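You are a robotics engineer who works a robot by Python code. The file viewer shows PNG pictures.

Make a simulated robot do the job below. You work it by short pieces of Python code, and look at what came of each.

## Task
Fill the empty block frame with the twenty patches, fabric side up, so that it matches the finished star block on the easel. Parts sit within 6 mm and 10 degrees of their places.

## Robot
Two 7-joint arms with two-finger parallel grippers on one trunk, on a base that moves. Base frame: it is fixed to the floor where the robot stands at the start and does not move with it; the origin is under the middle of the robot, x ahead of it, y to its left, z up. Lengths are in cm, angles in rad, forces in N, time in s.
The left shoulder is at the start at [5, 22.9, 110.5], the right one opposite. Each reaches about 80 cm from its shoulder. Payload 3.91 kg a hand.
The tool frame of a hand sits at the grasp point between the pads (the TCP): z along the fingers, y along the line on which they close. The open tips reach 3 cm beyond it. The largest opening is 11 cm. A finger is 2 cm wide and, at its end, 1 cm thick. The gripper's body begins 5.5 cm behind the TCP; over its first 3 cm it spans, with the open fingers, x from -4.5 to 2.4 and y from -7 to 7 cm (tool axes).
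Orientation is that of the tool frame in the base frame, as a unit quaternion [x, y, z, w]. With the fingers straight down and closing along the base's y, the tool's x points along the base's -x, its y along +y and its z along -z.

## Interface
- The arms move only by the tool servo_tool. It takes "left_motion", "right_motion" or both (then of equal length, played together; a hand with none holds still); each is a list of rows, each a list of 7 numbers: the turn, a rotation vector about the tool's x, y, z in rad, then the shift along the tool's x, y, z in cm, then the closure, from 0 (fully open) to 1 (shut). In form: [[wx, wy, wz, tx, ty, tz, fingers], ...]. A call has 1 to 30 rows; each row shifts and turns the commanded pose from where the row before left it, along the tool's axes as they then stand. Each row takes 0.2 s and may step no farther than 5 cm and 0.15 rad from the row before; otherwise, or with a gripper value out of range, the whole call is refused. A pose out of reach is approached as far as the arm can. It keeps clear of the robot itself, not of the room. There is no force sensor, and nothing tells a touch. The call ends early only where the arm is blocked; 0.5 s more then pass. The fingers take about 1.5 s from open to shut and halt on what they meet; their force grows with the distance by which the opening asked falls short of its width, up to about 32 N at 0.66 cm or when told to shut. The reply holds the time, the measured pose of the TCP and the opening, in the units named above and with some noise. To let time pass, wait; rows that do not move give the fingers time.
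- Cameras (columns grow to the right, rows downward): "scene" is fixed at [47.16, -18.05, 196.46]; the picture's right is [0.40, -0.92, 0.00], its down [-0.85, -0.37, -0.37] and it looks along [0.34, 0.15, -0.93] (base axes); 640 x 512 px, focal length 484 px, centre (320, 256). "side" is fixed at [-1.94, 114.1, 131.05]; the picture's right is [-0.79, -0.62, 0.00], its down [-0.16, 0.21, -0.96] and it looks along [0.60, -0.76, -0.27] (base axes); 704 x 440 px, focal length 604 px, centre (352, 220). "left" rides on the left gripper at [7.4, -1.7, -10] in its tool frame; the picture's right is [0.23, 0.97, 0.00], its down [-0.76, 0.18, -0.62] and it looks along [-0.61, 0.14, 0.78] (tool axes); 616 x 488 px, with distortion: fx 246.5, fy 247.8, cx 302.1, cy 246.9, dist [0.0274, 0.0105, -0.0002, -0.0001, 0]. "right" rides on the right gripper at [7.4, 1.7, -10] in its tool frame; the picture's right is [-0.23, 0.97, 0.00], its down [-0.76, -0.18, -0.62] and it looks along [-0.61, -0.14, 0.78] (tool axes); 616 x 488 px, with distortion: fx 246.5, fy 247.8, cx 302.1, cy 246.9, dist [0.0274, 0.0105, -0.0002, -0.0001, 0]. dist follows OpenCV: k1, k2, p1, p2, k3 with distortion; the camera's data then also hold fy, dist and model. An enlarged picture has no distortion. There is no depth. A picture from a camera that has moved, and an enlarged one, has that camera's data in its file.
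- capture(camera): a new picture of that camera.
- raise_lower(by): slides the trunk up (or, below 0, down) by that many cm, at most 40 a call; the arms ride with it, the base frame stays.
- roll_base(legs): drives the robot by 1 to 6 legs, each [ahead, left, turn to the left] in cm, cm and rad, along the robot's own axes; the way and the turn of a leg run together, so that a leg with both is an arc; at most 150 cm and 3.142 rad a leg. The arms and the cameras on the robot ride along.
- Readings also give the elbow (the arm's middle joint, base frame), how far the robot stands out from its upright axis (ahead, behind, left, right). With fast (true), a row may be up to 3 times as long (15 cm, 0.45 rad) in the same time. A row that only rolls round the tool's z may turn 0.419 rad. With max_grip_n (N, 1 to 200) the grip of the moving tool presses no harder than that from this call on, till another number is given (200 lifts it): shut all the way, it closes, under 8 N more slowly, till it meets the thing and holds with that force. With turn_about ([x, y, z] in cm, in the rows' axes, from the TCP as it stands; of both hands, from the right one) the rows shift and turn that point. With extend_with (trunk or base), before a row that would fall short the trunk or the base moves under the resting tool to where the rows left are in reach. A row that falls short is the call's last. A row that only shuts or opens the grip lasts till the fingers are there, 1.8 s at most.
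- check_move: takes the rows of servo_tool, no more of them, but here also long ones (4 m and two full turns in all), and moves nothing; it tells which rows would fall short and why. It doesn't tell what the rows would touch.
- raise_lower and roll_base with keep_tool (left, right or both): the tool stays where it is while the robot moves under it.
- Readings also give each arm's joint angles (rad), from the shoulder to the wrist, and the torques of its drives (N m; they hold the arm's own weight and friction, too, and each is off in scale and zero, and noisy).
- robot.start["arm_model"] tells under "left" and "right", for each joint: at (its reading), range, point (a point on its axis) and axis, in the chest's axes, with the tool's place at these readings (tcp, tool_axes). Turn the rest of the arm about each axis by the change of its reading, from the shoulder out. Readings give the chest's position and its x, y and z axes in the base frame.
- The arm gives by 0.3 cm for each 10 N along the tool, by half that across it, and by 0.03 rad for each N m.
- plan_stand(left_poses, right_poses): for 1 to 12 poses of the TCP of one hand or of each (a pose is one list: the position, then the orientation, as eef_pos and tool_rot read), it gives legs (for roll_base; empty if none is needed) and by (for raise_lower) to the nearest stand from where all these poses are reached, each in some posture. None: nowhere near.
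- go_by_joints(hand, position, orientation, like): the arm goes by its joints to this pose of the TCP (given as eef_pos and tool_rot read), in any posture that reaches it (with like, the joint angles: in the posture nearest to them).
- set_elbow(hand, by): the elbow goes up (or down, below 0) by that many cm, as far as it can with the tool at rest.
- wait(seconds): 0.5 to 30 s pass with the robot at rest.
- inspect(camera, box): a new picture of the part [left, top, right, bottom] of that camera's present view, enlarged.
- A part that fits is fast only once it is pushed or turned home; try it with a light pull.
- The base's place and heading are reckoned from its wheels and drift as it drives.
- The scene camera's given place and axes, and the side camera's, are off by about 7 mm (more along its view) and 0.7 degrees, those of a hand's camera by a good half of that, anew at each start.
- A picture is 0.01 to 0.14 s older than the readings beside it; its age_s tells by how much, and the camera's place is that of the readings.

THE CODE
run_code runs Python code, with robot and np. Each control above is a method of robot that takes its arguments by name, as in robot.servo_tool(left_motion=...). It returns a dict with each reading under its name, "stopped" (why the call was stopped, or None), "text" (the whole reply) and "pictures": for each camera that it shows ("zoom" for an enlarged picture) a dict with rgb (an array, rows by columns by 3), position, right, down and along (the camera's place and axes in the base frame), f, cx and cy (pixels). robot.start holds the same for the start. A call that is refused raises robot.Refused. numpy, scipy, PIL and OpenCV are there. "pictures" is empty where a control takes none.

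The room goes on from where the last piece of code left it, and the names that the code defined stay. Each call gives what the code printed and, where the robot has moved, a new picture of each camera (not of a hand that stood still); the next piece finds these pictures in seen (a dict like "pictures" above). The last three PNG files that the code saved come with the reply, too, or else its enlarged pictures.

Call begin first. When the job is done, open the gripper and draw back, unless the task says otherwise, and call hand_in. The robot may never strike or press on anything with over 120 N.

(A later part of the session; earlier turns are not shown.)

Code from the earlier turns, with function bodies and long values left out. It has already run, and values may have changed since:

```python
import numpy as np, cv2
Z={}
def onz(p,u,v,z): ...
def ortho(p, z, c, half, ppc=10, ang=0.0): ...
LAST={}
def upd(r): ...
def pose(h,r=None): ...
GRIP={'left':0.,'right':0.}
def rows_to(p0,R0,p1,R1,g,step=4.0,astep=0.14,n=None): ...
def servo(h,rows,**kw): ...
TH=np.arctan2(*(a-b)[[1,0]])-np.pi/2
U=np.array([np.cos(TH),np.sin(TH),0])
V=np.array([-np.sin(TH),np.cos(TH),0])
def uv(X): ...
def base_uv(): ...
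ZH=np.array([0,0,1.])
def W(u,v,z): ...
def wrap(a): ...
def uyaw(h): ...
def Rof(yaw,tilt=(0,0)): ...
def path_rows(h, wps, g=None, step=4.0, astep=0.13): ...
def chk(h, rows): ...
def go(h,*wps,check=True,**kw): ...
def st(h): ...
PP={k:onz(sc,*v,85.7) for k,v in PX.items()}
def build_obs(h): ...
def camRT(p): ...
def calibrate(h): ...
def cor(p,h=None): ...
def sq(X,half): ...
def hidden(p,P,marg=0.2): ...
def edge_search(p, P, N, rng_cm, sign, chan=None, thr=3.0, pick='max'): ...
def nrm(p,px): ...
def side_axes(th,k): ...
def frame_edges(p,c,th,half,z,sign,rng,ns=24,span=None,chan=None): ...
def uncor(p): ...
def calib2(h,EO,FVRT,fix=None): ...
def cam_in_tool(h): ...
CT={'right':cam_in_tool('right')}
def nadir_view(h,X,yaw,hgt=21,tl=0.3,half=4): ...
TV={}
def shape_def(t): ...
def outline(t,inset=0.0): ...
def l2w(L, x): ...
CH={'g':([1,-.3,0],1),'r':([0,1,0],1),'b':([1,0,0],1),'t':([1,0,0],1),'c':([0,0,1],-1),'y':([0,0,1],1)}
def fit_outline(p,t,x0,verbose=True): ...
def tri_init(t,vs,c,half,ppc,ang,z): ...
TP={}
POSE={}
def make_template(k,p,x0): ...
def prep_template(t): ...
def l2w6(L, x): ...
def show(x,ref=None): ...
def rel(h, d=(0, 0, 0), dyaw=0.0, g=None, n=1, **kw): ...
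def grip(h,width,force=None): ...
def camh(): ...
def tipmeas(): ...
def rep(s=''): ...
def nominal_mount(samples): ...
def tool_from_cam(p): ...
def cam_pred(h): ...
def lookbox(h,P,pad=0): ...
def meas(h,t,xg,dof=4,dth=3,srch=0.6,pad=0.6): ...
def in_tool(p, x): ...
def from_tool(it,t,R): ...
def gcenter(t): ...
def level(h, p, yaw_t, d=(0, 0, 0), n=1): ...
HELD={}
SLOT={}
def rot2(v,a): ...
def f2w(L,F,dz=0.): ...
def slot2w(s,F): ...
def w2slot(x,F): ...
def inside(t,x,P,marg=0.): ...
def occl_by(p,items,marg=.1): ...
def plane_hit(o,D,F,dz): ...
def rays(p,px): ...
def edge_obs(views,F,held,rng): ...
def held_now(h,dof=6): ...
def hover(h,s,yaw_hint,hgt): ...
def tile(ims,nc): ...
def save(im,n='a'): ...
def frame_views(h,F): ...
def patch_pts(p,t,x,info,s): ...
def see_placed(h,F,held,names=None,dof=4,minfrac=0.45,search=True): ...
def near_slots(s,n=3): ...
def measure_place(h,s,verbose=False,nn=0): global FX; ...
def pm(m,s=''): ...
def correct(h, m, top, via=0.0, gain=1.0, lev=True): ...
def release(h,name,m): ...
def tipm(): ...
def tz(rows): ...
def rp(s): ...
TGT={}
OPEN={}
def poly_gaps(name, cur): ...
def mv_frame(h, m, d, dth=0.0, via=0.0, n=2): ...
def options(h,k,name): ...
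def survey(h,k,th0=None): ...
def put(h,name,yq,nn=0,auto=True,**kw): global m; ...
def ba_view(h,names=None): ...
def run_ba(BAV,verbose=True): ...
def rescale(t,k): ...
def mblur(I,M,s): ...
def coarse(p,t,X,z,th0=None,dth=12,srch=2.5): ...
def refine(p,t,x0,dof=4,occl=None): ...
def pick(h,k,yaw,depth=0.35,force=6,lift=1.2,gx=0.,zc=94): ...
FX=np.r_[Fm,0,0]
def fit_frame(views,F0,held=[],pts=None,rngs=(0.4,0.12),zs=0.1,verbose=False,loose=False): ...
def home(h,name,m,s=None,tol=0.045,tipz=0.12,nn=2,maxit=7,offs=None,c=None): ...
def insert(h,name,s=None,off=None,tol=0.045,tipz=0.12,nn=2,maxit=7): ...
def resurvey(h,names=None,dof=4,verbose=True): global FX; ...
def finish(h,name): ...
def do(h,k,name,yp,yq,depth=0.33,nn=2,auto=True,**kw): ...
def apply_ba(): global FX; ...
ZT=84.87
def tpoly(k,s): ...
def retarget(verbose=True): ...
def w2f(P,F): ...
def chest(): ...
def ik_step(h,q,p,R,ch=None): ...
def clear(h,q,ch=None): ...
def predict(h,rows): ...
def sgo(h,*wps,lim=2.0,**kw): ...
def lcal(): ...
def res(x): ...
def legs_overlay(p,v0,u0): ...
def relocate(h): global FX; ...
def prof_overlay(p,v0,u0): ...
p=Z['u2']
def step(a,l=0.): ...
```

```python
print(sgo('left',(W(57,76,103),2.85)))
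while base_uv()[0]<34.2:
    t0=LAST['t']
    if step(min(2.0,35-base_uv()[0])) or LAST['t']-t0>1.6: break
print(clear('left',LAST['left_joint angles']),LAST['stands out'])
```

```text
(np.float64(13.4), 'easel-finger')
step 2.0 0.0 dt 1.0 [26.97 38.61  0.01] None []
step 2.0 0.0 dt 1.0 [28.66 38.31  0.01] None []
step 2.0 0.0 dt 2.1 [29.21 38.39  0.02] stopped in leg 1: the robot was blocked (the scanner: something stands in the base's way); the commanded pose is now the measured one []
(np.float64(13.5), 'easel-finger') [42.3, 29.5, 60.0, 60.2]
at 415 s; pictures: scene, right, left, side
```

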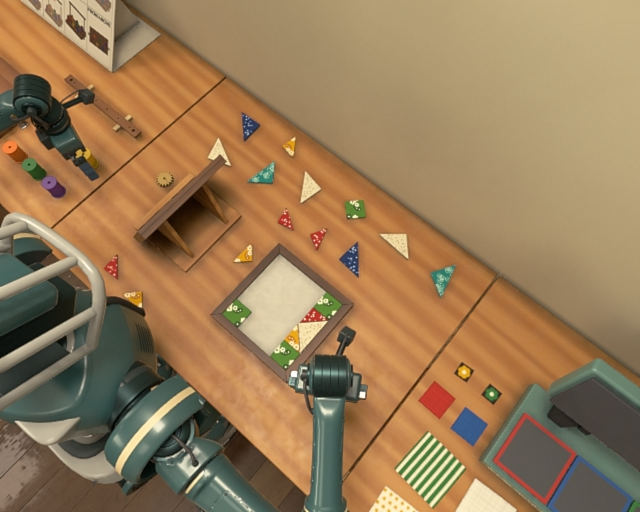

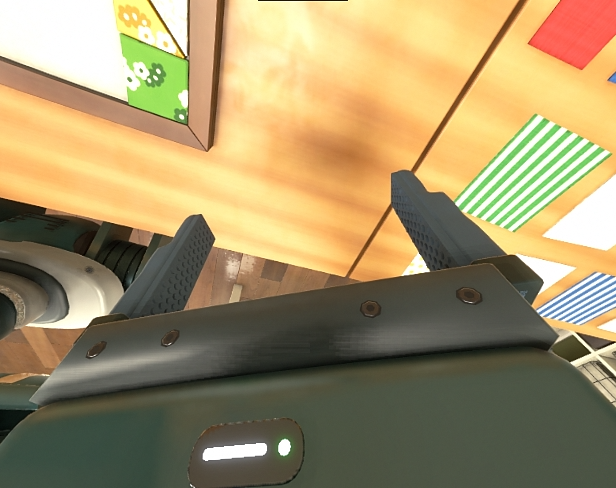

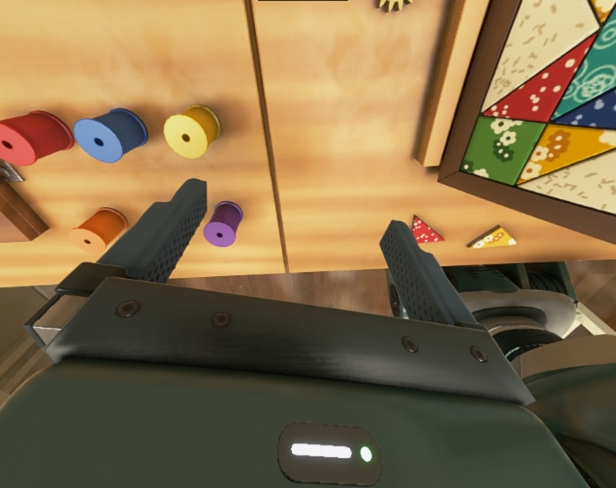

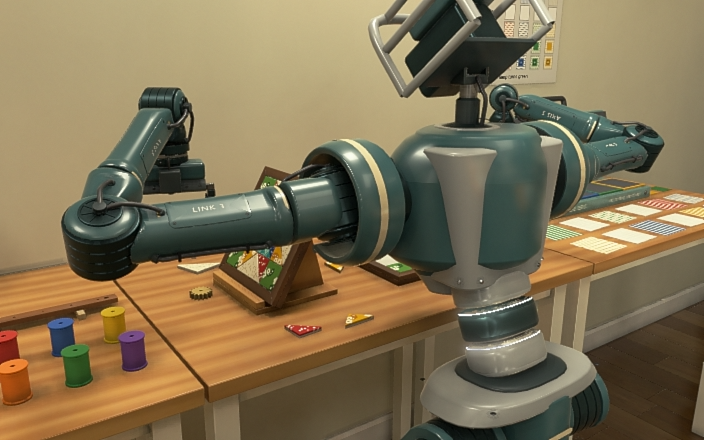

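```python
upd(robot.raise_lower(by=4))
go('right',(W(66,17,101),-2.2))
relocate('right')
for k,yaw,half in [('r2',-3.0,4),('r1',-3.0,4),('c2',-3.0,6),('g1',-3.0,4.5),('c3',-3.0,6),('t2',-3.0,5.5)]:
    X=PP[k].copy();R0=Rof(yaw);ax=R0[:,1]*0.3;t=(ax@U,ax@V);R=Rof(yaw,t)
    print(sgo('right',(X+21*ZH-R@CT['right'],yaw,t)),end=' ')
    if k=='t2': TV[k]=lookbox('right',sq(X,half))
    else: survey('right',k)
    if k=='r2': survey('right','b2',POSE['b2'][2])
save(ortho(TV['t2'],ZT,PP['t2'],6,50,TH))
```

```text
frame [u 66.457 v 20.821 th 0.20 z 86.292 sl 0.0 -0.0] sd [0.005 0.006 0.006] fN:10(0.002) fW:16(0.002) fS:38(0.000) oN:20(0.001) oW:26(-0.003) oS:83(0.000) oE:89(-0.001) 
from patch [u 66.445 v 20.817 th 0.16 z 86.266] was [u 66.527 v 20.626 th 0.26 z 86.281]
(np.float64(10.3), 'easel-body') r2 [u 86.216 v 26.998 th 106.89 z 84.908] q 0.998
b2 [u 87.141 v 16.944 th 130.21 z 84.884] q 0.999
Traceback (most recent call last):
  File "code62", line 6, in <module>
    print(sgo('right',(X+21*ZH-R@CT['right'],yaw,t)),end=' ')
          ~~~^^^^^^^^^^^^^^^^^^^^^^^^^^^^^^^^^^^^^^^
  File "code50", line 36, in sgo
    if min(pr)[0]<lim-1: raise RuntimeError('too near: %s'%(min(pr),))
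                         ^^^^^^^^^^^^^^^^^^^^^^^^^^^^^^^^^^^^^^^^^^^^^
RuntimeError: too near: (np.float64(0.6), 'easel-finger')
at 420 s; pictures: scene, right, left, side, 1010_zoom.png, 1014_zoom.png, 1015_zoom.png
```

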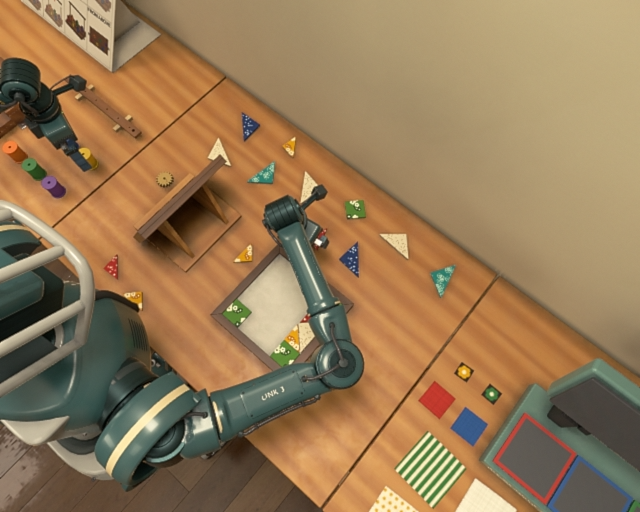

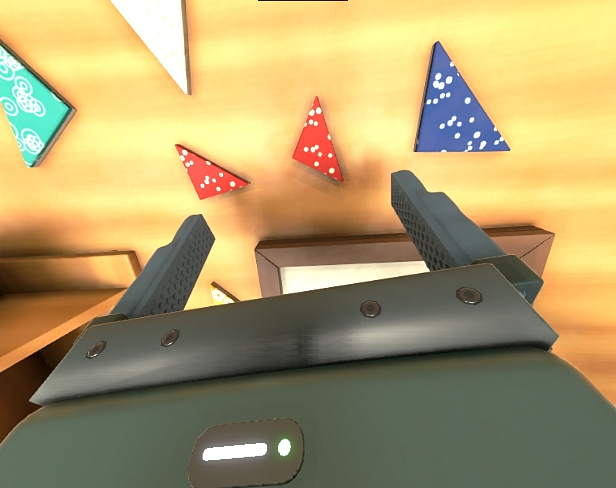

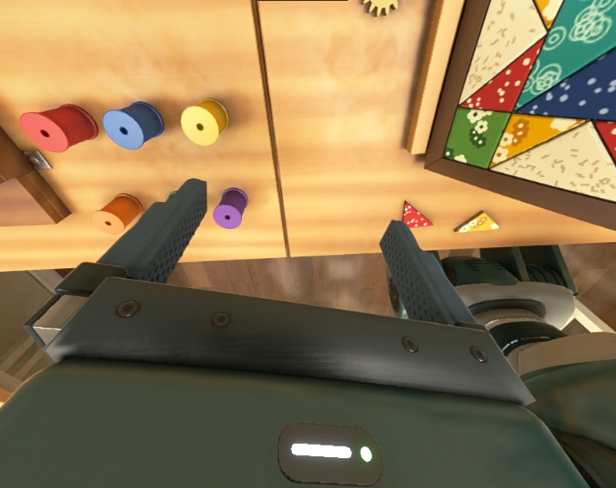

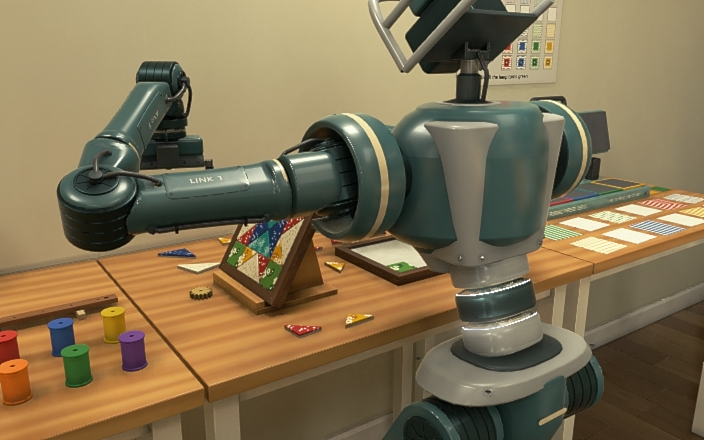

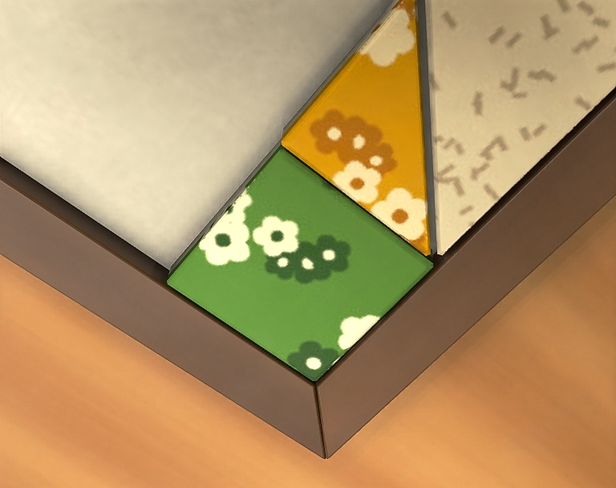

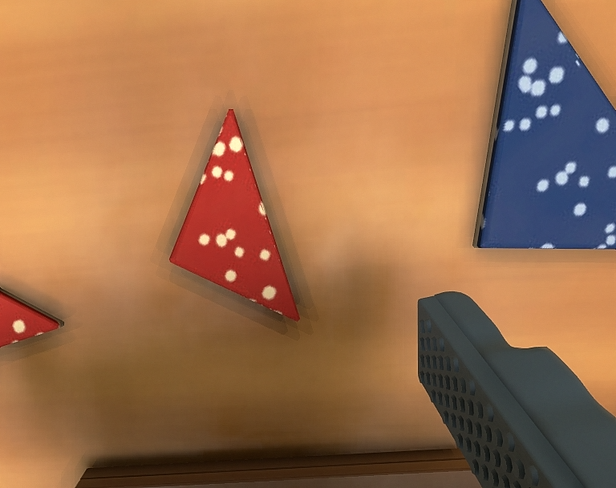

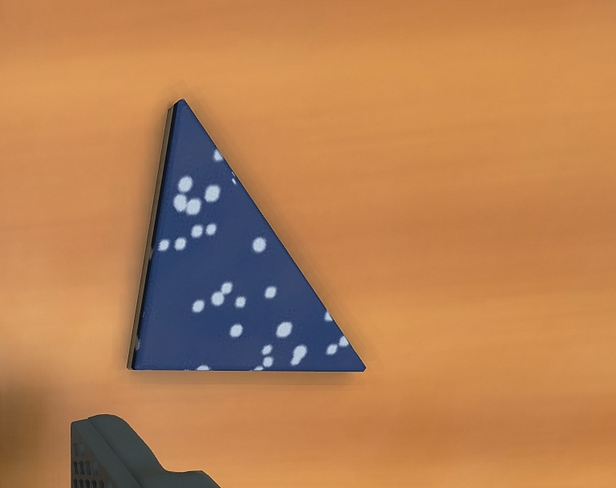

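```python
rescale('b',0.999)
survey('right','r1')
for k,off,yaw,half in [('c2',W(0,-6,0),-3.0,6),('g1',0,-3.0,4.5),('c3',0,-3.0,6),('t2',0,-3.0,5.5)]:
    X=PP[k].copy()+off;R0=Rof(yaw);ax=R0[:,1]*0.3;t=(ax@U,ax@V);R=Rof(yaw,t)
    print(sgo('right',(X+21*ZH-R@CT['right'],yaw,t)),end=' ')
    if k=='t2': TV[k]=lookbox('right',sq(X,half));survey('right','c3',POSE['c3'][2])
    else: survey('right',k)
save(ortho(TV['t2'],ZT,PP['t2'],6,50,TH))
```

```text
r1 [u 84.432 v 36.302 th 147.94 z 84.917] q 0.998
(np.float64(8.0), 'easel-body') c2 [u 95.645 v 37.379 th -56.20 z 84.761] q 0.990
(np.float64(5.5), 'wall-cam') g1 [u 98.438 v 24.689 th -43.49 z 84.996] q 0.996
(np.float64(6.0), 'wall-cam') c3 [u 98.754 v 10.696 th -3.91 z 84.930] q 0.990
(np.float64(6.4), 'wall-cam') c3 [u 98.748 v 10.574 th -3.88 z 84.769] q 0.992
at 426 s; pictures: scene, right, side, a.png
```

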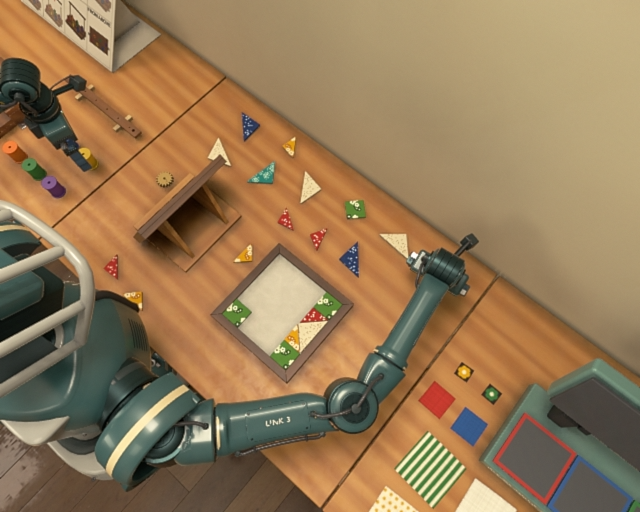

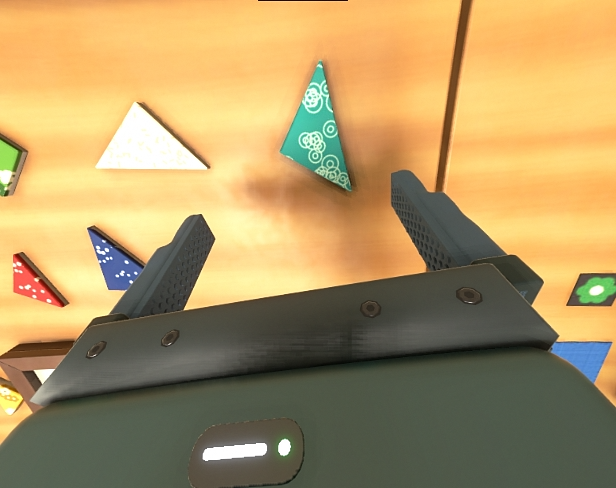

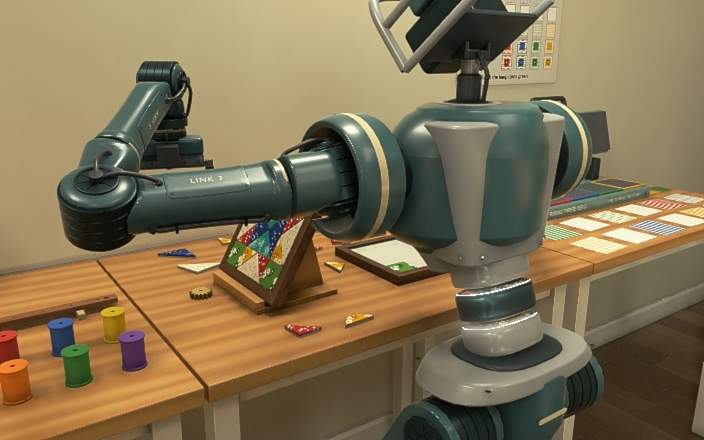

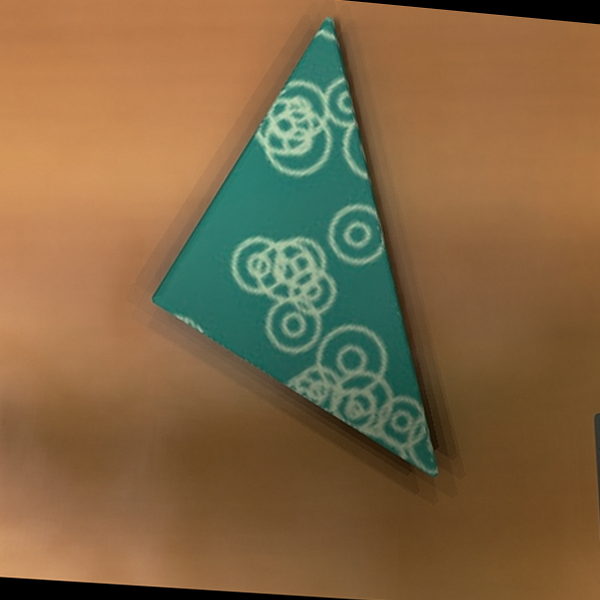

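```python
CH['t']=([1,-1,0],1)
zt_=POSE['c3'][3]
v=make_template('t2',TV['t2'],np.r_[tri_init('t',[(329,12),(151,299),(440,480)],PP['t2'],6,50,TH,zt_)])
ins=TP['t']['inset'];prep_template('t');rescale('t',1/TP['t']['scale']);print(ins,TP['t']['scale'],show(POSE['t2']))
save(v,'b')
for k in POSE: POSE[k][3]=ZT
retarget()
print(options('right','b2','bE'))
for k,ns in(('g1',['gNW']),('c2',['cN','cS','cW']),('c3',['cN','cS','cW'])):
    for n in ns: print(k,n,options('right',k,n))
```

```text
t inset 0.0576 mad 0.0026 120 theta 103.08
0.057561378177609264 1.0 [u 97.908 v -3.045 th 103.08 z 84.769]
targets mm {'cN': [0.5, -0.1], 'tN': [0.6, 0.6], 'rN': [0.8, 0.0], 'yN': [0.8, -0.2], 'cW': [-0.2, 0.4], 'bW': [0.1, 0.6], 'rW': [-0.3, 0.8], 'yW': [-0.0, 0.8], 'cS': [-0.5, -0.1], 'tS': [-0.5, 0.6], 'rS': [-0.7, -0.1], 'yS': [-0.7, -0.1], 'bE': [0.1, 0.6], 'gNW': [0.2, 0.2]} min gap 0.8
[(np.float64(-2.44), np.float64(-3.138), 7.2)]
g1 gNW [(np.float64(-0.759), np.float64(0.003), 9.5), (np.float64(-3.901), np.float64(-3.138), 14.7), (np.float64(-2.33), np.float64(-1.567), 14.7)]
c2 cN [(np.float64(-2.552), np.float64(-4.709), 7.2)]
c2 cS [(np.float64(-2.552), np.float64(-1.567), 7.2)]
c2 cW [(np.float64(-2.552), np.float64(-3.138), 7.2)]
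c3 cN [(np.float64(-4.78), np.float64(-1.567), 9.9), (np.float64(-1.639), np.float64(-4.709), 7.2)]
c3 cS [(np.float64(-4.78), np.float64(-4.709), 10.0), (np.float64(-1.639), np.float64(-1.567), 7.2)]
c3 cW [(np.float64(-4.78), np.float64(0.003), 9.9), (np.float64(-1.639), np.float64(-3.138), 7.2)]
at 426 s; pictures: b.png
```

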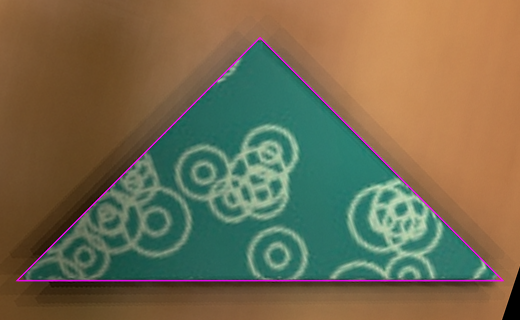

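```python
go('right',(W(86,10,97),-2.6))
TGT['bE']=SLOT['bE']+[0.01,0.0,0];OPEN['bE']=np.array([0,0.18])
do('right','b2','bE',-2.44,-3.138)
```

```text
before grip: centre in tool [-0.057  0.042] depth 0.296 q 0.998
held: open 4.78 4.79 centre [-0.07  -0.012] depth 0.292 yaw in hand -90.34 slopes [-0.016 -0.187] q 0.997
frame [u 66.560 v 20.822 th 0.18 z 86.297 sl -0.0 0.2] sd [0.01  0.016 0.008] fN:22(0.000) fW:45(-0.003) oW:34(0.005) oE:35(-0.001) 
   nb {'cE': ([-0.011, 0.011, 0.002, 0.047], np.float64(0.99))}
frame [u 66.550 v 20.830 th 0.13 z 86.304 sl 0.0 0.1] sd [0.008 0.009 0.006] fN:22(0.004) fW:45(-0.005) oW:34(0.008) oE:35(-0.005) pts 4 rms 0.007
start err mm 1.32 -2.19 deg 0.27 | top 1.914 tip 1.615 (min 1.596) depth 0.298 slopes -0.3 0.0
hover err mm -0.35 -1.82 deg -0.25 | top 1.204 tip 0.905 (min 0.885) depth 0.299 slopes -0.3 0.1
hover err mm 0.42 -2.61 deg -0.24 | top 1.049 tip 0.748 (min 0.727) depth 0.301 slopes -0.3 0.0
in    err mm -0.25 -2.28 deg -0.25 | top 0.421 tip 0.126 (min 0.104) depth 0.295 slopes -0.3 0.1
   gaps {'gNE': 3.84, 'gSE': 3.28, 'cE': 3.73, 'yE': 2.17, 'rE': 3.77}
home  err mm 0.19 0.61 deg -0.26 | top 0.414 tip 0.119 (min 0.099) depth 0.296 slopes -0.2 0.1
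home  err mm 0.09 -0.55 deg -0.27 | top 0.394 tip 0.098 (min 0.076) depth 0.296 slopes -0.3 0.1
home  err mm -0.36 0.35 deg -0.25 | top 0.424 tip 0.127 (min 0.106) depth 0.297 slopes -0.3 -0.0
   gaps {'gNE': 2.14, 'gSE': 3.05, 'cE': 1.09, 'yE': -0.47, 'rE': 1.13}
frame [u 66.540 v 20.655 th 0.27 z 86.233 sl -0.0 -0.0] sd [0.006 0.007 0.005] fN:34(0.003) fW:38(-0.004) fS:56(0.001) oN:7(-0.000) oW:40(0.003) oE:24(-0.004) 
bE   off mm  0.12 -0.26 deg  0.01 | top 0.016 | moved -0.33  0.09 -0.24 | q 0.998 vis 1.00 slopes [-0.1  0. ] 
cE   off mm -0.75  0.16 deg -0.18 | top -0.000 | moved -0.18 -0.04  0.08 | q 0.992 vis 0.96 slopes [-0.1  0. ] 
yE   off mm -0.91 -0.02 deg  0.32 | top -0.006 | moved -0.07 -0.82  0.37 | q 0.997 vis 1.00 slopes [0.1 0.3] 
rE   off mm  0.24 -0.47 deg  0.17 | top 0.016 | moved -0.12  0.04  0.06 | q 0.999 vis 1.00 slopes [-0.1 -0.1] 
gSE  off mm -0.49 -0.17 deg -0.10 | top -0.006 | moved -0.06  0.10 -0.04 | q 0.998 vis 0.97 slopes [-0.1 -0. ]
at 447 s; pictures: scene, right, side, a.png
```

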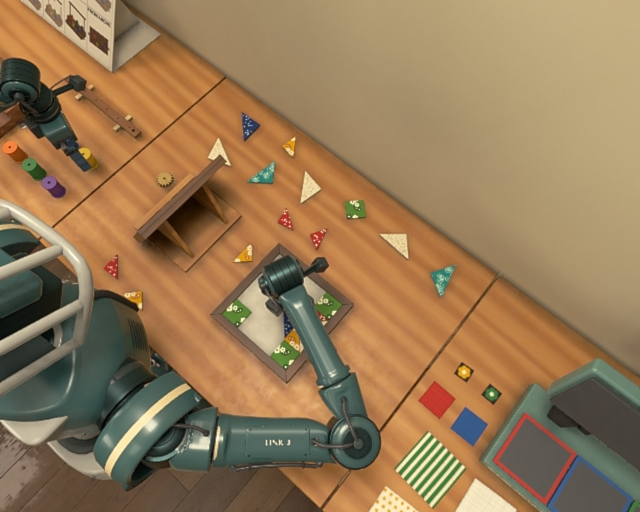

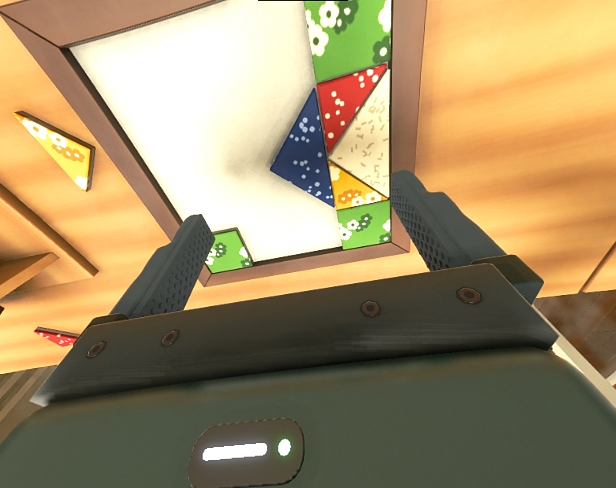

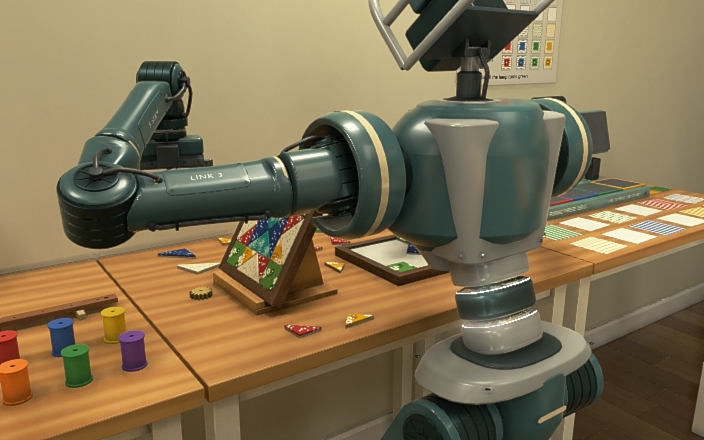

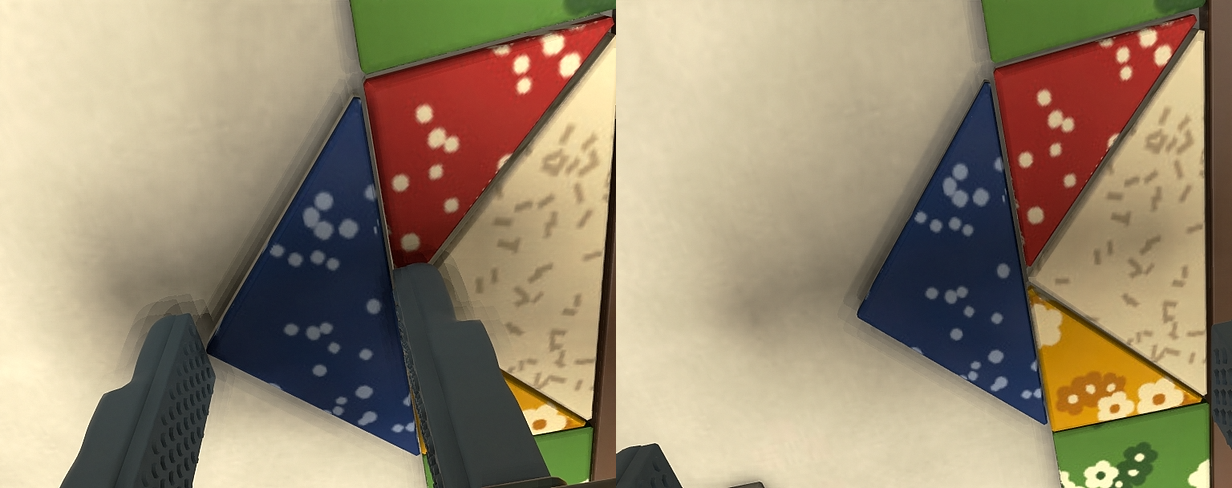

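```python
def tilt_vec(yaw,alpha):
    ax=Rof(yaw)[:,1]*alpha;return (ax@U,ax@V)
def tcp_for(G,R,alpha,low=0.66,inn=0.6):
    # the pad's lowest corner sits 'low' under the patch top and 'inn' behind the grasp centre
    sx=-np.sign(alpha);xh=R[:,0]*[1,1,0];xh/=np.linalg.norm(xh)
    return G-low*ZH+xh*sx*inn-R@np.array([sx,0,3.])
def tpick(h,k,yaw,alpha,force=8,pre=(),lift=2.0,lim=2.0):
    t=k[0];gc,wd=gcenter(t);x=POSE[k];yaw=yaw+((x[2]-TH-yaw+np.pi/4)%(np.pi/2)-np.pi/4)
    GRIP[h]=1-(wd+1.8)/11;tv=tilt_vec(yaw,alpha);R=Rof(yaw,tv)
    T=tcp_for(l2w(gc,x)[0],R,alpha)
    print(sgo(h,*pre,(T+5*ZH,yaw,tv),lim=lim))
    for hgt,args in((1.6,(8,1.5,1.5)),(0,())):
        p,x,q=meas(h,t,x,4,*args)
        if q<0.9 or abs(x[3]-ZT)>0.5: raise RuntimeError('lost')
        yaw=yaw+((x[2]-TH-yaw+np.pi/4)%(np.pi/2)-np.pi/4);R=Rof(yaw,tilt_vec(yaw,alpha));T=tcp_for(l2w(gc,x)[0],R,alpha)+hgt*ZH
        rows=rows_to(*p['tool'],T,R,GRIP[h],n=3);c_=chk(h,rows)
        if 'every row' not in c_: raise RuntimeError(c_)
        if min(predict(h,rows))[0]<lim: raise RuntimeError('too near %s'%(min(predict(h,rows)),))
        servo(h,rows)
    p,x,q=meas(h,t,x);err=tcp_for(l2w(gc,x)[0],R,alpha)-p['tool'][0];print('error',uv(err),'q %.3f'%q,clear(h,LAST[h+'_joint angles']))
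    if q<0.9 or np.abs(err[:2]).max()>.35 or abs(err[2])>.2: raise RuntimeError('off')
    POSE[k]=x[:4].copy();z0=pose(h)[0][2];op=grip(h,0,force);rel(h,(0,0,lift),n=3);x[3]+=lift
    p,x,q=meas(h,t,x,6,4,0.8);print('held',op,show(x),'q %.3f'%q);HELD[h]=dict(k=k,it=in_tool(p,x),alpha=alpha)
    if q<0.9: save(p['rgb']);raise RuntimeError('not held')
    return p
def tput(h,u,v,yaw=None,pre=(),zc=4.0,lim=2.0):
    k=HELD[h]['k'];al=HELD[h].get('alpha',0);yaw=uyaw(h) if yaw is None else yaw;tv=tilt_vec(yaw,al);R=Rof(yaw,tv)
    T=W(u,v,ZT)-R@HELD[h]['it'][0]
    print(sgo(h,*pre,(T+zc*ZH,yaw,tv),lim=lim,step=3))
    rel(h,(0,0,T[2]+1.0-pose(h)[0][2]),n=3)
    p,x,q=held_now(h);rel(h,(0,0,ZT+0.1-x[3]),n=3)
    grip(h,LAST[h+'_opening']+1.6);rel(h,(0,0,3),n=3);HELD.pop(h)
    p,x,q=meas(h,k[0],np.r_[x[:3],ZT],4,4,.8);print('put',k,show(x),'q %.3f'%q);POSE[k]=np.r_[x[:3],ZT];PP[k]=np.r_[x[:2],ZT];return p
a=tpick('right','g1',-2.33,np.radians(21),pre=[(W(86,20,96),-2.5,tilt_vec(-2.5,.2))])
b=tput('right',86,15)
save(np.hstack([a['rgb'],b['rgb']]))
```

```text
(np.float64(2.7), 'wall-cam')
error [ 0.163 -0.028 -0.016] q 0.997 (np.float64(2.8), 'wall-cam')
held 4.85 [u 98.341 v 24.769 th -43.13 z 87.001 sl 0.0 -0.5] q 0.996
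(np.float64(7.1), 'wall-cam')
put g1 [u 85.939 v 15.079 th -43.08 z 84.915] q 0.998
at 461 s; pictures: scene, right, side, a.png
```

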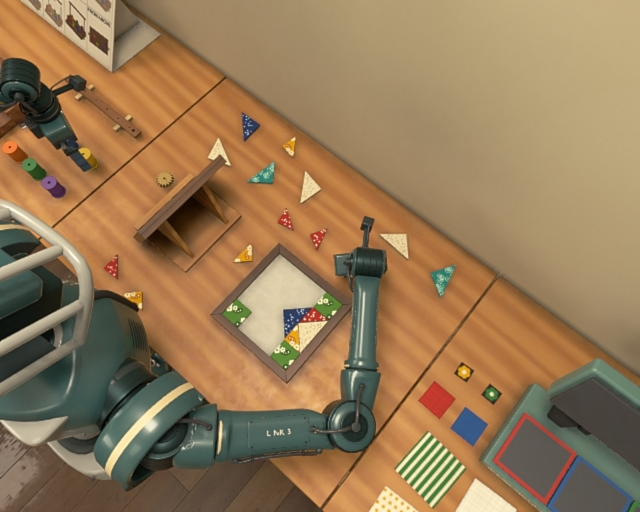

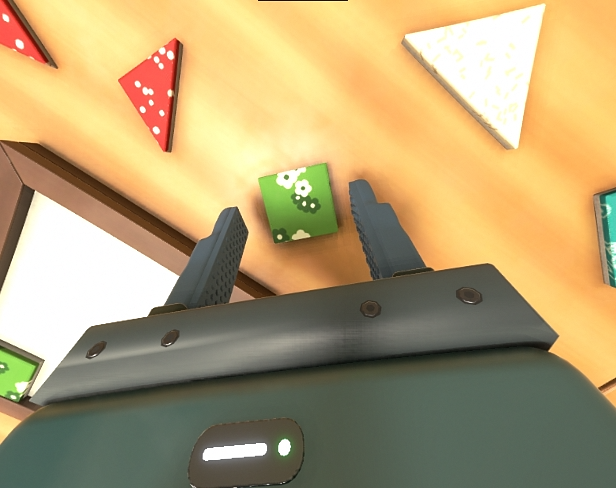

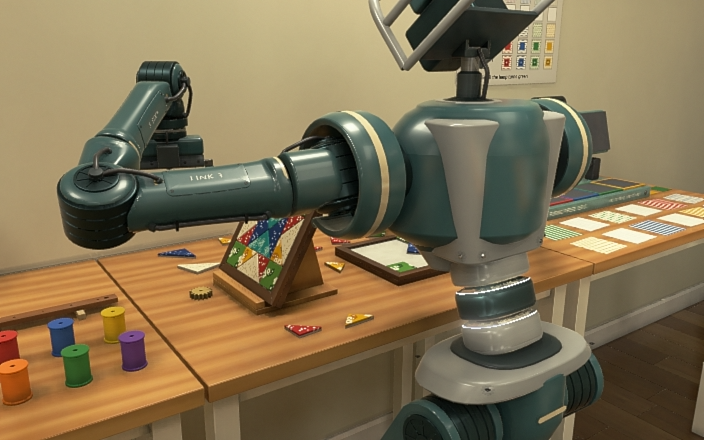

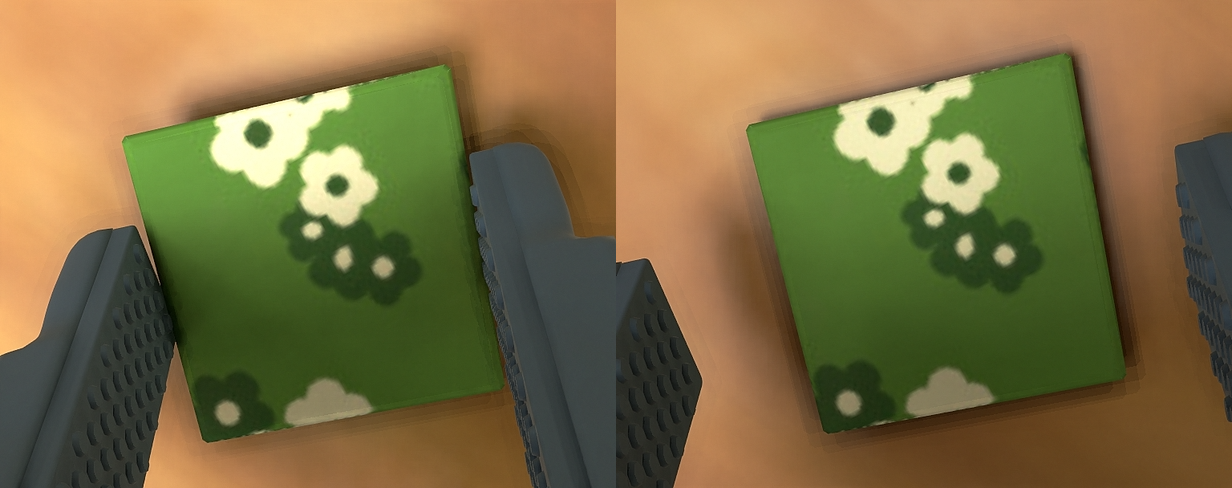

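```python
def feasible(h,k,name,yp,yq):
    G=l2w(gcenter(k[0])[0],POSE[k])[0];xt=slot2w(TGT[name],FX);T=np.r_[xt[:2],89.3]
    rows=path_rows(h,[(np.r_[pose(h)[0][:2],max(94,pose(h)[0][2])],None),(np.r_[G[:2],94],yp),(np.r_[G[:2],87.5],yp),(np.r_[G[:2],93.3],yp),(np.r_[T[:2],93.3],yq),(T,yq)])
    return chk(h,rows)[:110],min(predict(h,rows))
retarget(False)
for yp,yq,_ in options('right','g1','gNW'): print(yp,yq,feasible('right','g1','gNW',yp,yq))
def auto(h,k,name,pref=None,**kw):
    ops=sorted(options(h,k,name),key=lambda o:o[2]) if pref is None else pref
    for o in ops:
        t,c=feasible(h,k,name,o[0],o[1])
        if 'every row' in t and c[0]>3:
            print('using',o,c);return do(h,k,name,o[0],o[1],**kw)
        print('no',o,t,c)
    raise RuntimeError('no way')
auto('right','g1','gNW')
```

```text
-0.752 0.004 ('every row is in reach', (np.float64(9.0), 'easel-body'))
-3.894 -3.138 ('every row is in reach', (np.float64(9.0), 'easel-body'))
-2.323 -1.567 ('every row is in reach', (np.float64(6.5), 'easel-cam'))
using (np.float64(-0.752), np.float64(0.004), 9.5) (np.float64(9.0), 'easel-body')
before grip: centre in tool [-0.097  0.075] depth 0.284 q 0.997
held: open 4.87 4.83 centre [-0.141 -0.001] depth 0.308 yaw in hand -179.87 slopes [0.353 0.212] q 0.996
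frame [u 66.527 v 20.765 th 0.28 z 86.232 sl 0.0 -0.1] sd [0.015 0.008 0.018] fN:16(0.000) oN:47(0.000) oW:23(0.001) oE:17(0.002) 
   nb {'bE': ([0.004, -0.007, -0.002, 0.016], np.float64(1.0)), 'rE': ([-0.005, -0.001, -0.001, 0.017], np.float64(1.0))}
frame [u 66.522 v 20.757 th 0.31 z 86.248 sl -0.0 -0.0] sd [0.007 0.006 0.008] fN:18(-0.001) oN:47(-0.000) oW:23(0.004) oE:17(-0.001) pts 8 rms 0.005
start err mm 0.83 0.84 deg 0.29 | top 1.968 tip 1.661 (min 1.660) depth 0.306 slopes -0.4 -0.2
hover err mm 0.59 1.33 deg -0.32 | top 1.220 tip 0.913 (min 0.902) depth 0.307 slopes -0.3 -0.1
hover err mm 1.45 1.86 deg -0.27 | top 1.080 tip 0.773 (min 0.765) depth 0.307 slopes -0.3 -0.2
in    err mm 1.28 2.04 deg -0.27 | top 0.446 tip 0.140 (min 0.132) depth 0.306 slopes -0.3 -0.2
   gaps {'wall': 1.67}
home  err mm 0.42 -0.52 deg -0.25 | top 0.437 tip 0.132 (min 0.129) depth 0.306 slopes -0.4 -0.1
home  err mm 0.31 -0.52 deg -0.23 | top 0.461 tip 0.155 (min 0.151) depth 0.306 slopes -0.4 -0.1
   gaps {'wall': -0.11}
frame [u 66.500 v 20.756 th 0.19 z 86.365 sl 0.0 -0.1] sd [0.012 0.008 0.017] fN:40(0.003) oN:57(-0.002) oW:33(0.002) oE:30(0.001) 
gNW  off mm -0.28  0.57 deg  0.20 | top 0.006 | moved -0.13 -0.11 -0.03 | q 0.997 vis 1.00 slopes [-0.2 -0.4] 
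bE   off mm  0.12 -0.57 deg -0.07 | top 0.034 | moved  0.00 -0.30 -0.08 | q 0.999 vis 1.00 slopes [-0.   0.1] 
rE   off mm  0.17 -0.78 deg  0.10 | top 0.010 | moved -0.07 -0.31 -0.07 | q 0.999 vis 1.00 slopes [-0.1  0. ] 
gNE  off mm  0.43 -0.66 deg -0.07 | top -0.015 | moved -0.14 -0.21 -0.04 | q 0.999 vis 1.00 slopes [-0.  -0.1]
at 481 s; pictures: scene, right, side, a.png
```

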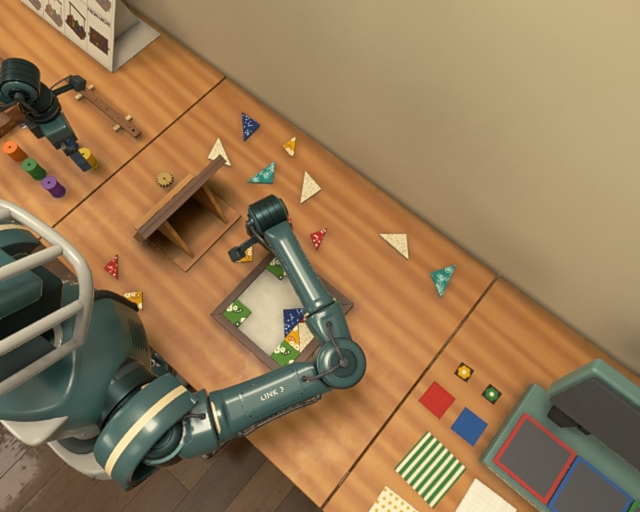

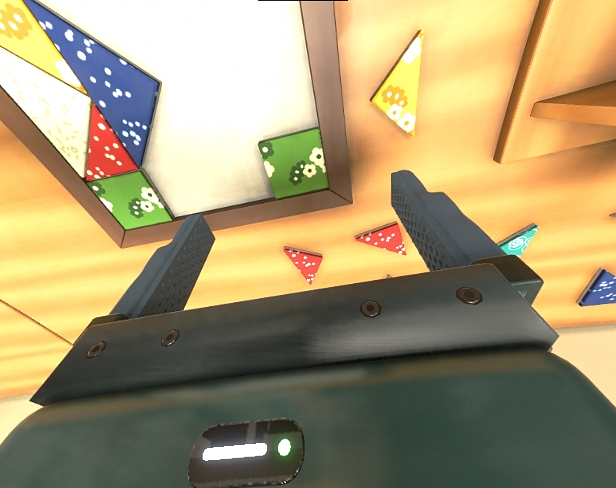

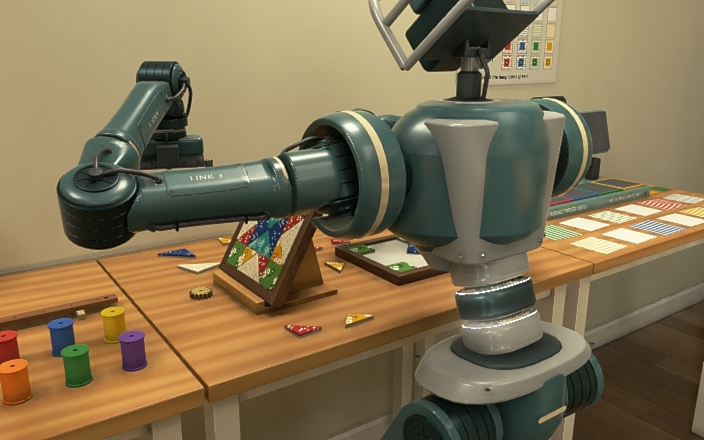

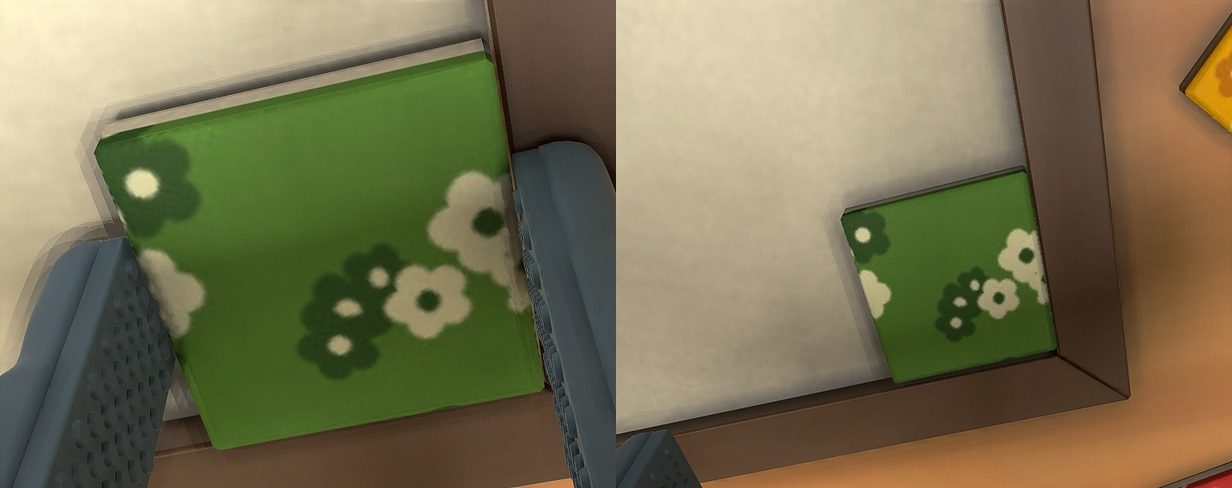

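```python
a=tpick('right','c2',-2.552,np.radians(21),pre=[(W(76,22,97),-1.0),(W(86,27,96),-2.5,tilt_vec(-2.5,.25))])
b=tput('right',86,13,pre=[(W(91,27,91.5),None,tilt_vec(-2.552,np.radians(21)))])
retarget(False)
auto('right','c2','cS')
```

```text
(np.float64(5.0), 'wall-cam')
error [ 0.021  0.101 -0.004] q 0.981 (np.float64(5.1), 'wall-cam')
held 4.76 [u 95.731 v 37.379 th -56.25 z 86.957 sl -0.2 -0.0] q 0.975
(np.float64(9.4), 'wall-cam')
put c2 [u 86.084 v 12.727 th -56.37 z 84.852] q 0.984
using (np.float64(-2.555), np.float64(-1.567), 7.2) (np.float64(10.5), 'wall-cam')
before grip: centre in tool [-0.125 -0.004] depth 0.280 q 0.982
held: open 4.78 4.78 centre [-0.13   0.012] depth 0.297 yaw in hand 89.92 slopes [-0.049 -0.086] q 0.976
frame [u 66.543 v 20.775 th 0.18 z 86.210 sl 0.0 -0.0] sd [0.037 0.117 0.01 ] fN:13(-0.005) oN:8(0.008) oS:26(-0.001) 
   nb {'gSW': ([0.025, -0.032, -0.002, 0.059], np.float64(1.0))}
frame [u 66.550 v 20.738 th 0.13 z 86.217 sl -0.0 -0.0] sd [0.011 0.01  0.01 ] fN:13(-0.009) oN:8(0.010) oS:26(0.002) pts 4 rms 0.005
start err mm -1.40 0.90 deg -0.07 | top 2.106 tip 1.808 (min 1.785) depth 0.298 slopes 0.4 -0.0
hover err mm -2.29 0.45 deg -0.08 | top 1.244 tip 0.949 (min 0.937) depth 0.295 slopes -0.1 -0.0
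hover err mm -0.71 0.26 deg -0.12 | top 1.064 tip 0.770 (min 0.762) depth 0.294 slopes -0.0 -0.0
in    err mm -0.68 0.27 deg -0.10 | top 0.390 tip 0.096 (min 0.086) depth 0.294 slopes -0.1 -0.0
   gaps {'wall': 0.82, 'gSE': 1.87, 'gSW': 2.51}
home  err mm 0.47 -0.12 deg -0.08 | top 0.447 tip 0.150 (min 0.136) depth 0.297 slopes -0.2 -0.1
   gaps {'wall': -0.31, 'gSE': 2.26, 'gSW': 2.12}
frame [u 66.499 v 20.774 th 0.15 z 86.262 sl 0.0 -0.0] sd [0.035 0.115 0.007] fN:29(-0.001) oN:39(0.001) oS:68(0.000) 
frame [u 66.506 v 20.750 th 0.14 z 86.266 sl -0.1 -0.0] sd [0.004 0.006 0.005] fN:29(-0.003) oN:39(0.001) oS:68(0.001) pts 16 rms 0.007
cS   off mm -0.48  0.14 deg  0.08 | top 0.007 | moved  0.44  0.09  0.01 | q 0.985 vis 1.00 slopes [-0.2  0.1] 
gSW  off mm -0.52  0.00 deg -0.11 | top 0.043 | moved  0.06 -0.02 -0.04 | q 0.998 vis 0.97 slopes [ 0.9 -0.4] 
gSE  off mm -0.51 -0.17 deg -0.09 | top -0.048 | moved -0.01  0.00  0.01 | q 0.997 vis 1.00 slopes [ 0.  -0.2] 
yE   off mm -0.91 -0.13 deg  0.24 | top 0.035 | moved  0.00 -0.11 -0.08 | q 0.998 vis 1.00 slopes [0.1 0. ] 
bE   off mm  0.14 -0.45 deg -0.10 | top 0.004 | moved  0.01  0.12 -0.03 | q 0.999 vis 0.42 slopes [-0.1  0.2]
at 518 s; pictures: scene, right, side, a.png
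```

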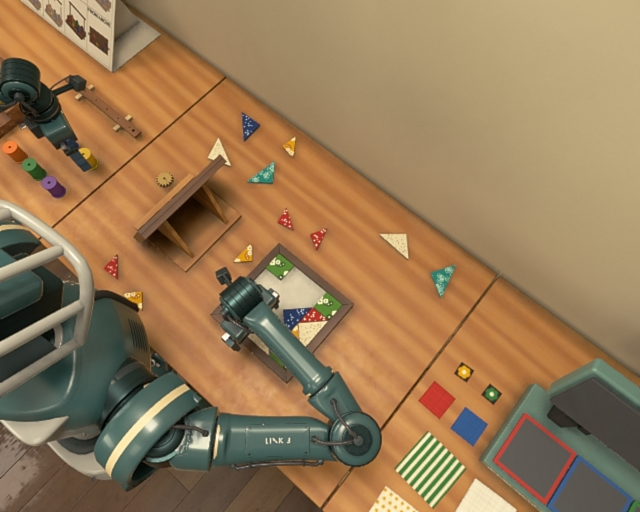

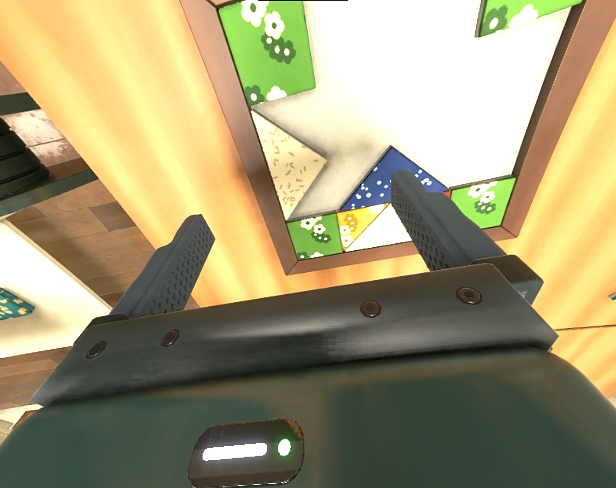

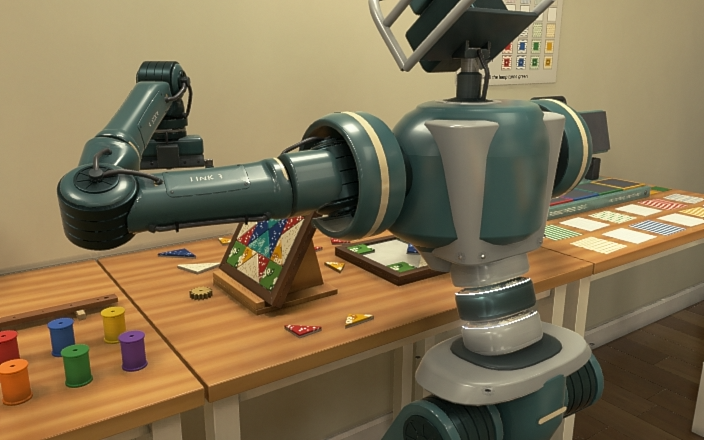

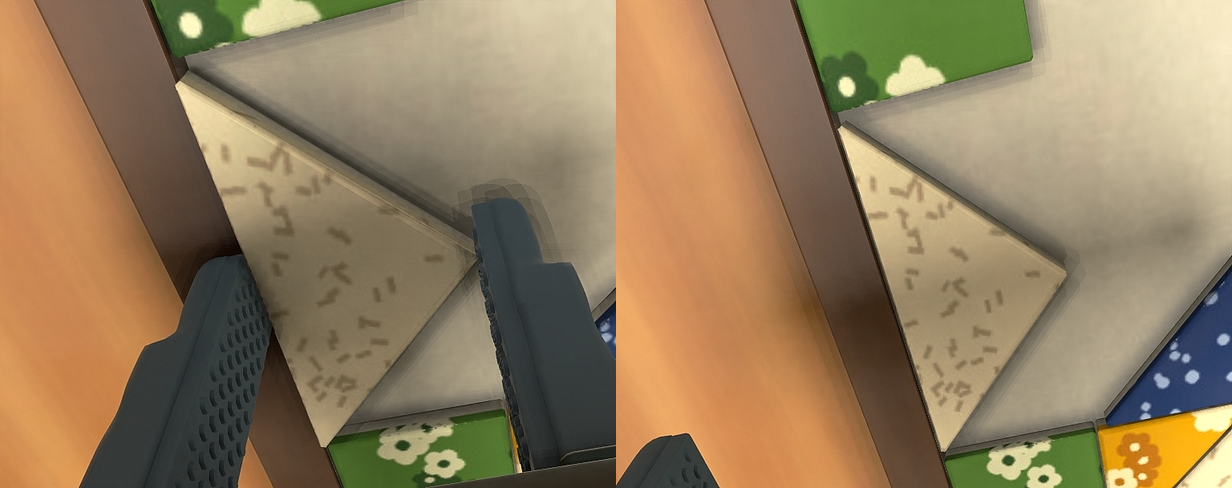

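```python
h='right';k='c3';al=np.radians(32);x=POSE[k]
def hook_pose(x,back):
    yaw=-np.pi+wrap(x[2]-TH);tv=tilt_vec(yaw,al);R=Rof(yaw,tv)
    C=l2w(np.array([2.85-1.3+0.45+0.6-back,0]),x)[0]-0.6*ZH
    return C-R@np.array([-1,0,3.]),yaw,tv,R
GRIP[h]=1-2.6/11
T,yaw,tv,R=hook_pose(x,0)
print(sgo(h,(W(74,16,98),-2.6),(W(88,11,96),yaw,tv),(T+4*ZH,yaw,tv)))
p,x,q=meas(h,'c',x,4,8,1.5,1.5);print(show(x),q);assert q>0.9
T,yaw,tv,R=hook_pose(x,0);servo(h,rows_to(*p['tool'],T+1.3*ZH,R,GRIP[h],n=3))
p,x,q=meas(h,'c',x);print(show(x),q);assert q>0.9
T,yaw,tv,R=hook_pose(x,0);servo(h,rows_to(*p['tool'],T,R,GRIP[h],n=3))
p,x,q=meas(h,'c',x);print(show(x),q,uv(hook_pose(x,0)[0]-p['tool'][0]),clear(h,LAST[h+'_joint angles']));a=p['rgb']
d=np.r_[rot2([-1,0],x[2]),0]
rel(h,d*2.0,n=5);x[:2]+=d[:2]*1.4;p,x,q=meas(h,'c',x,4,4,1.0);print(show(x),q,uv(hook_pose(x,.6)[0]-p['tool'][0]))
save(np.hstack([a,p['rgb']]))
```

```text
(np.float64(3.1), 'wall-cam')
[u 98.650 v 10.654 th -3.84 z 84.957] 0.9889693547105466
[u 98.803 v 10.653 th -3.94 z 84.867] 0.9790696768213444
[u 98.544 v 10.614 th -3.83 z 84.597] 0.9590882857756704 [ 0.002 -0.02  -0.02 ] (np.float64(3.0), 'wall-cam')
[u 97.559 v 10.807 th -3.23 z 84.903] 0.9692965573177572 [0.168 0.013 0.033]
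at 528 s; pictures: scene, right, side, a.png
```

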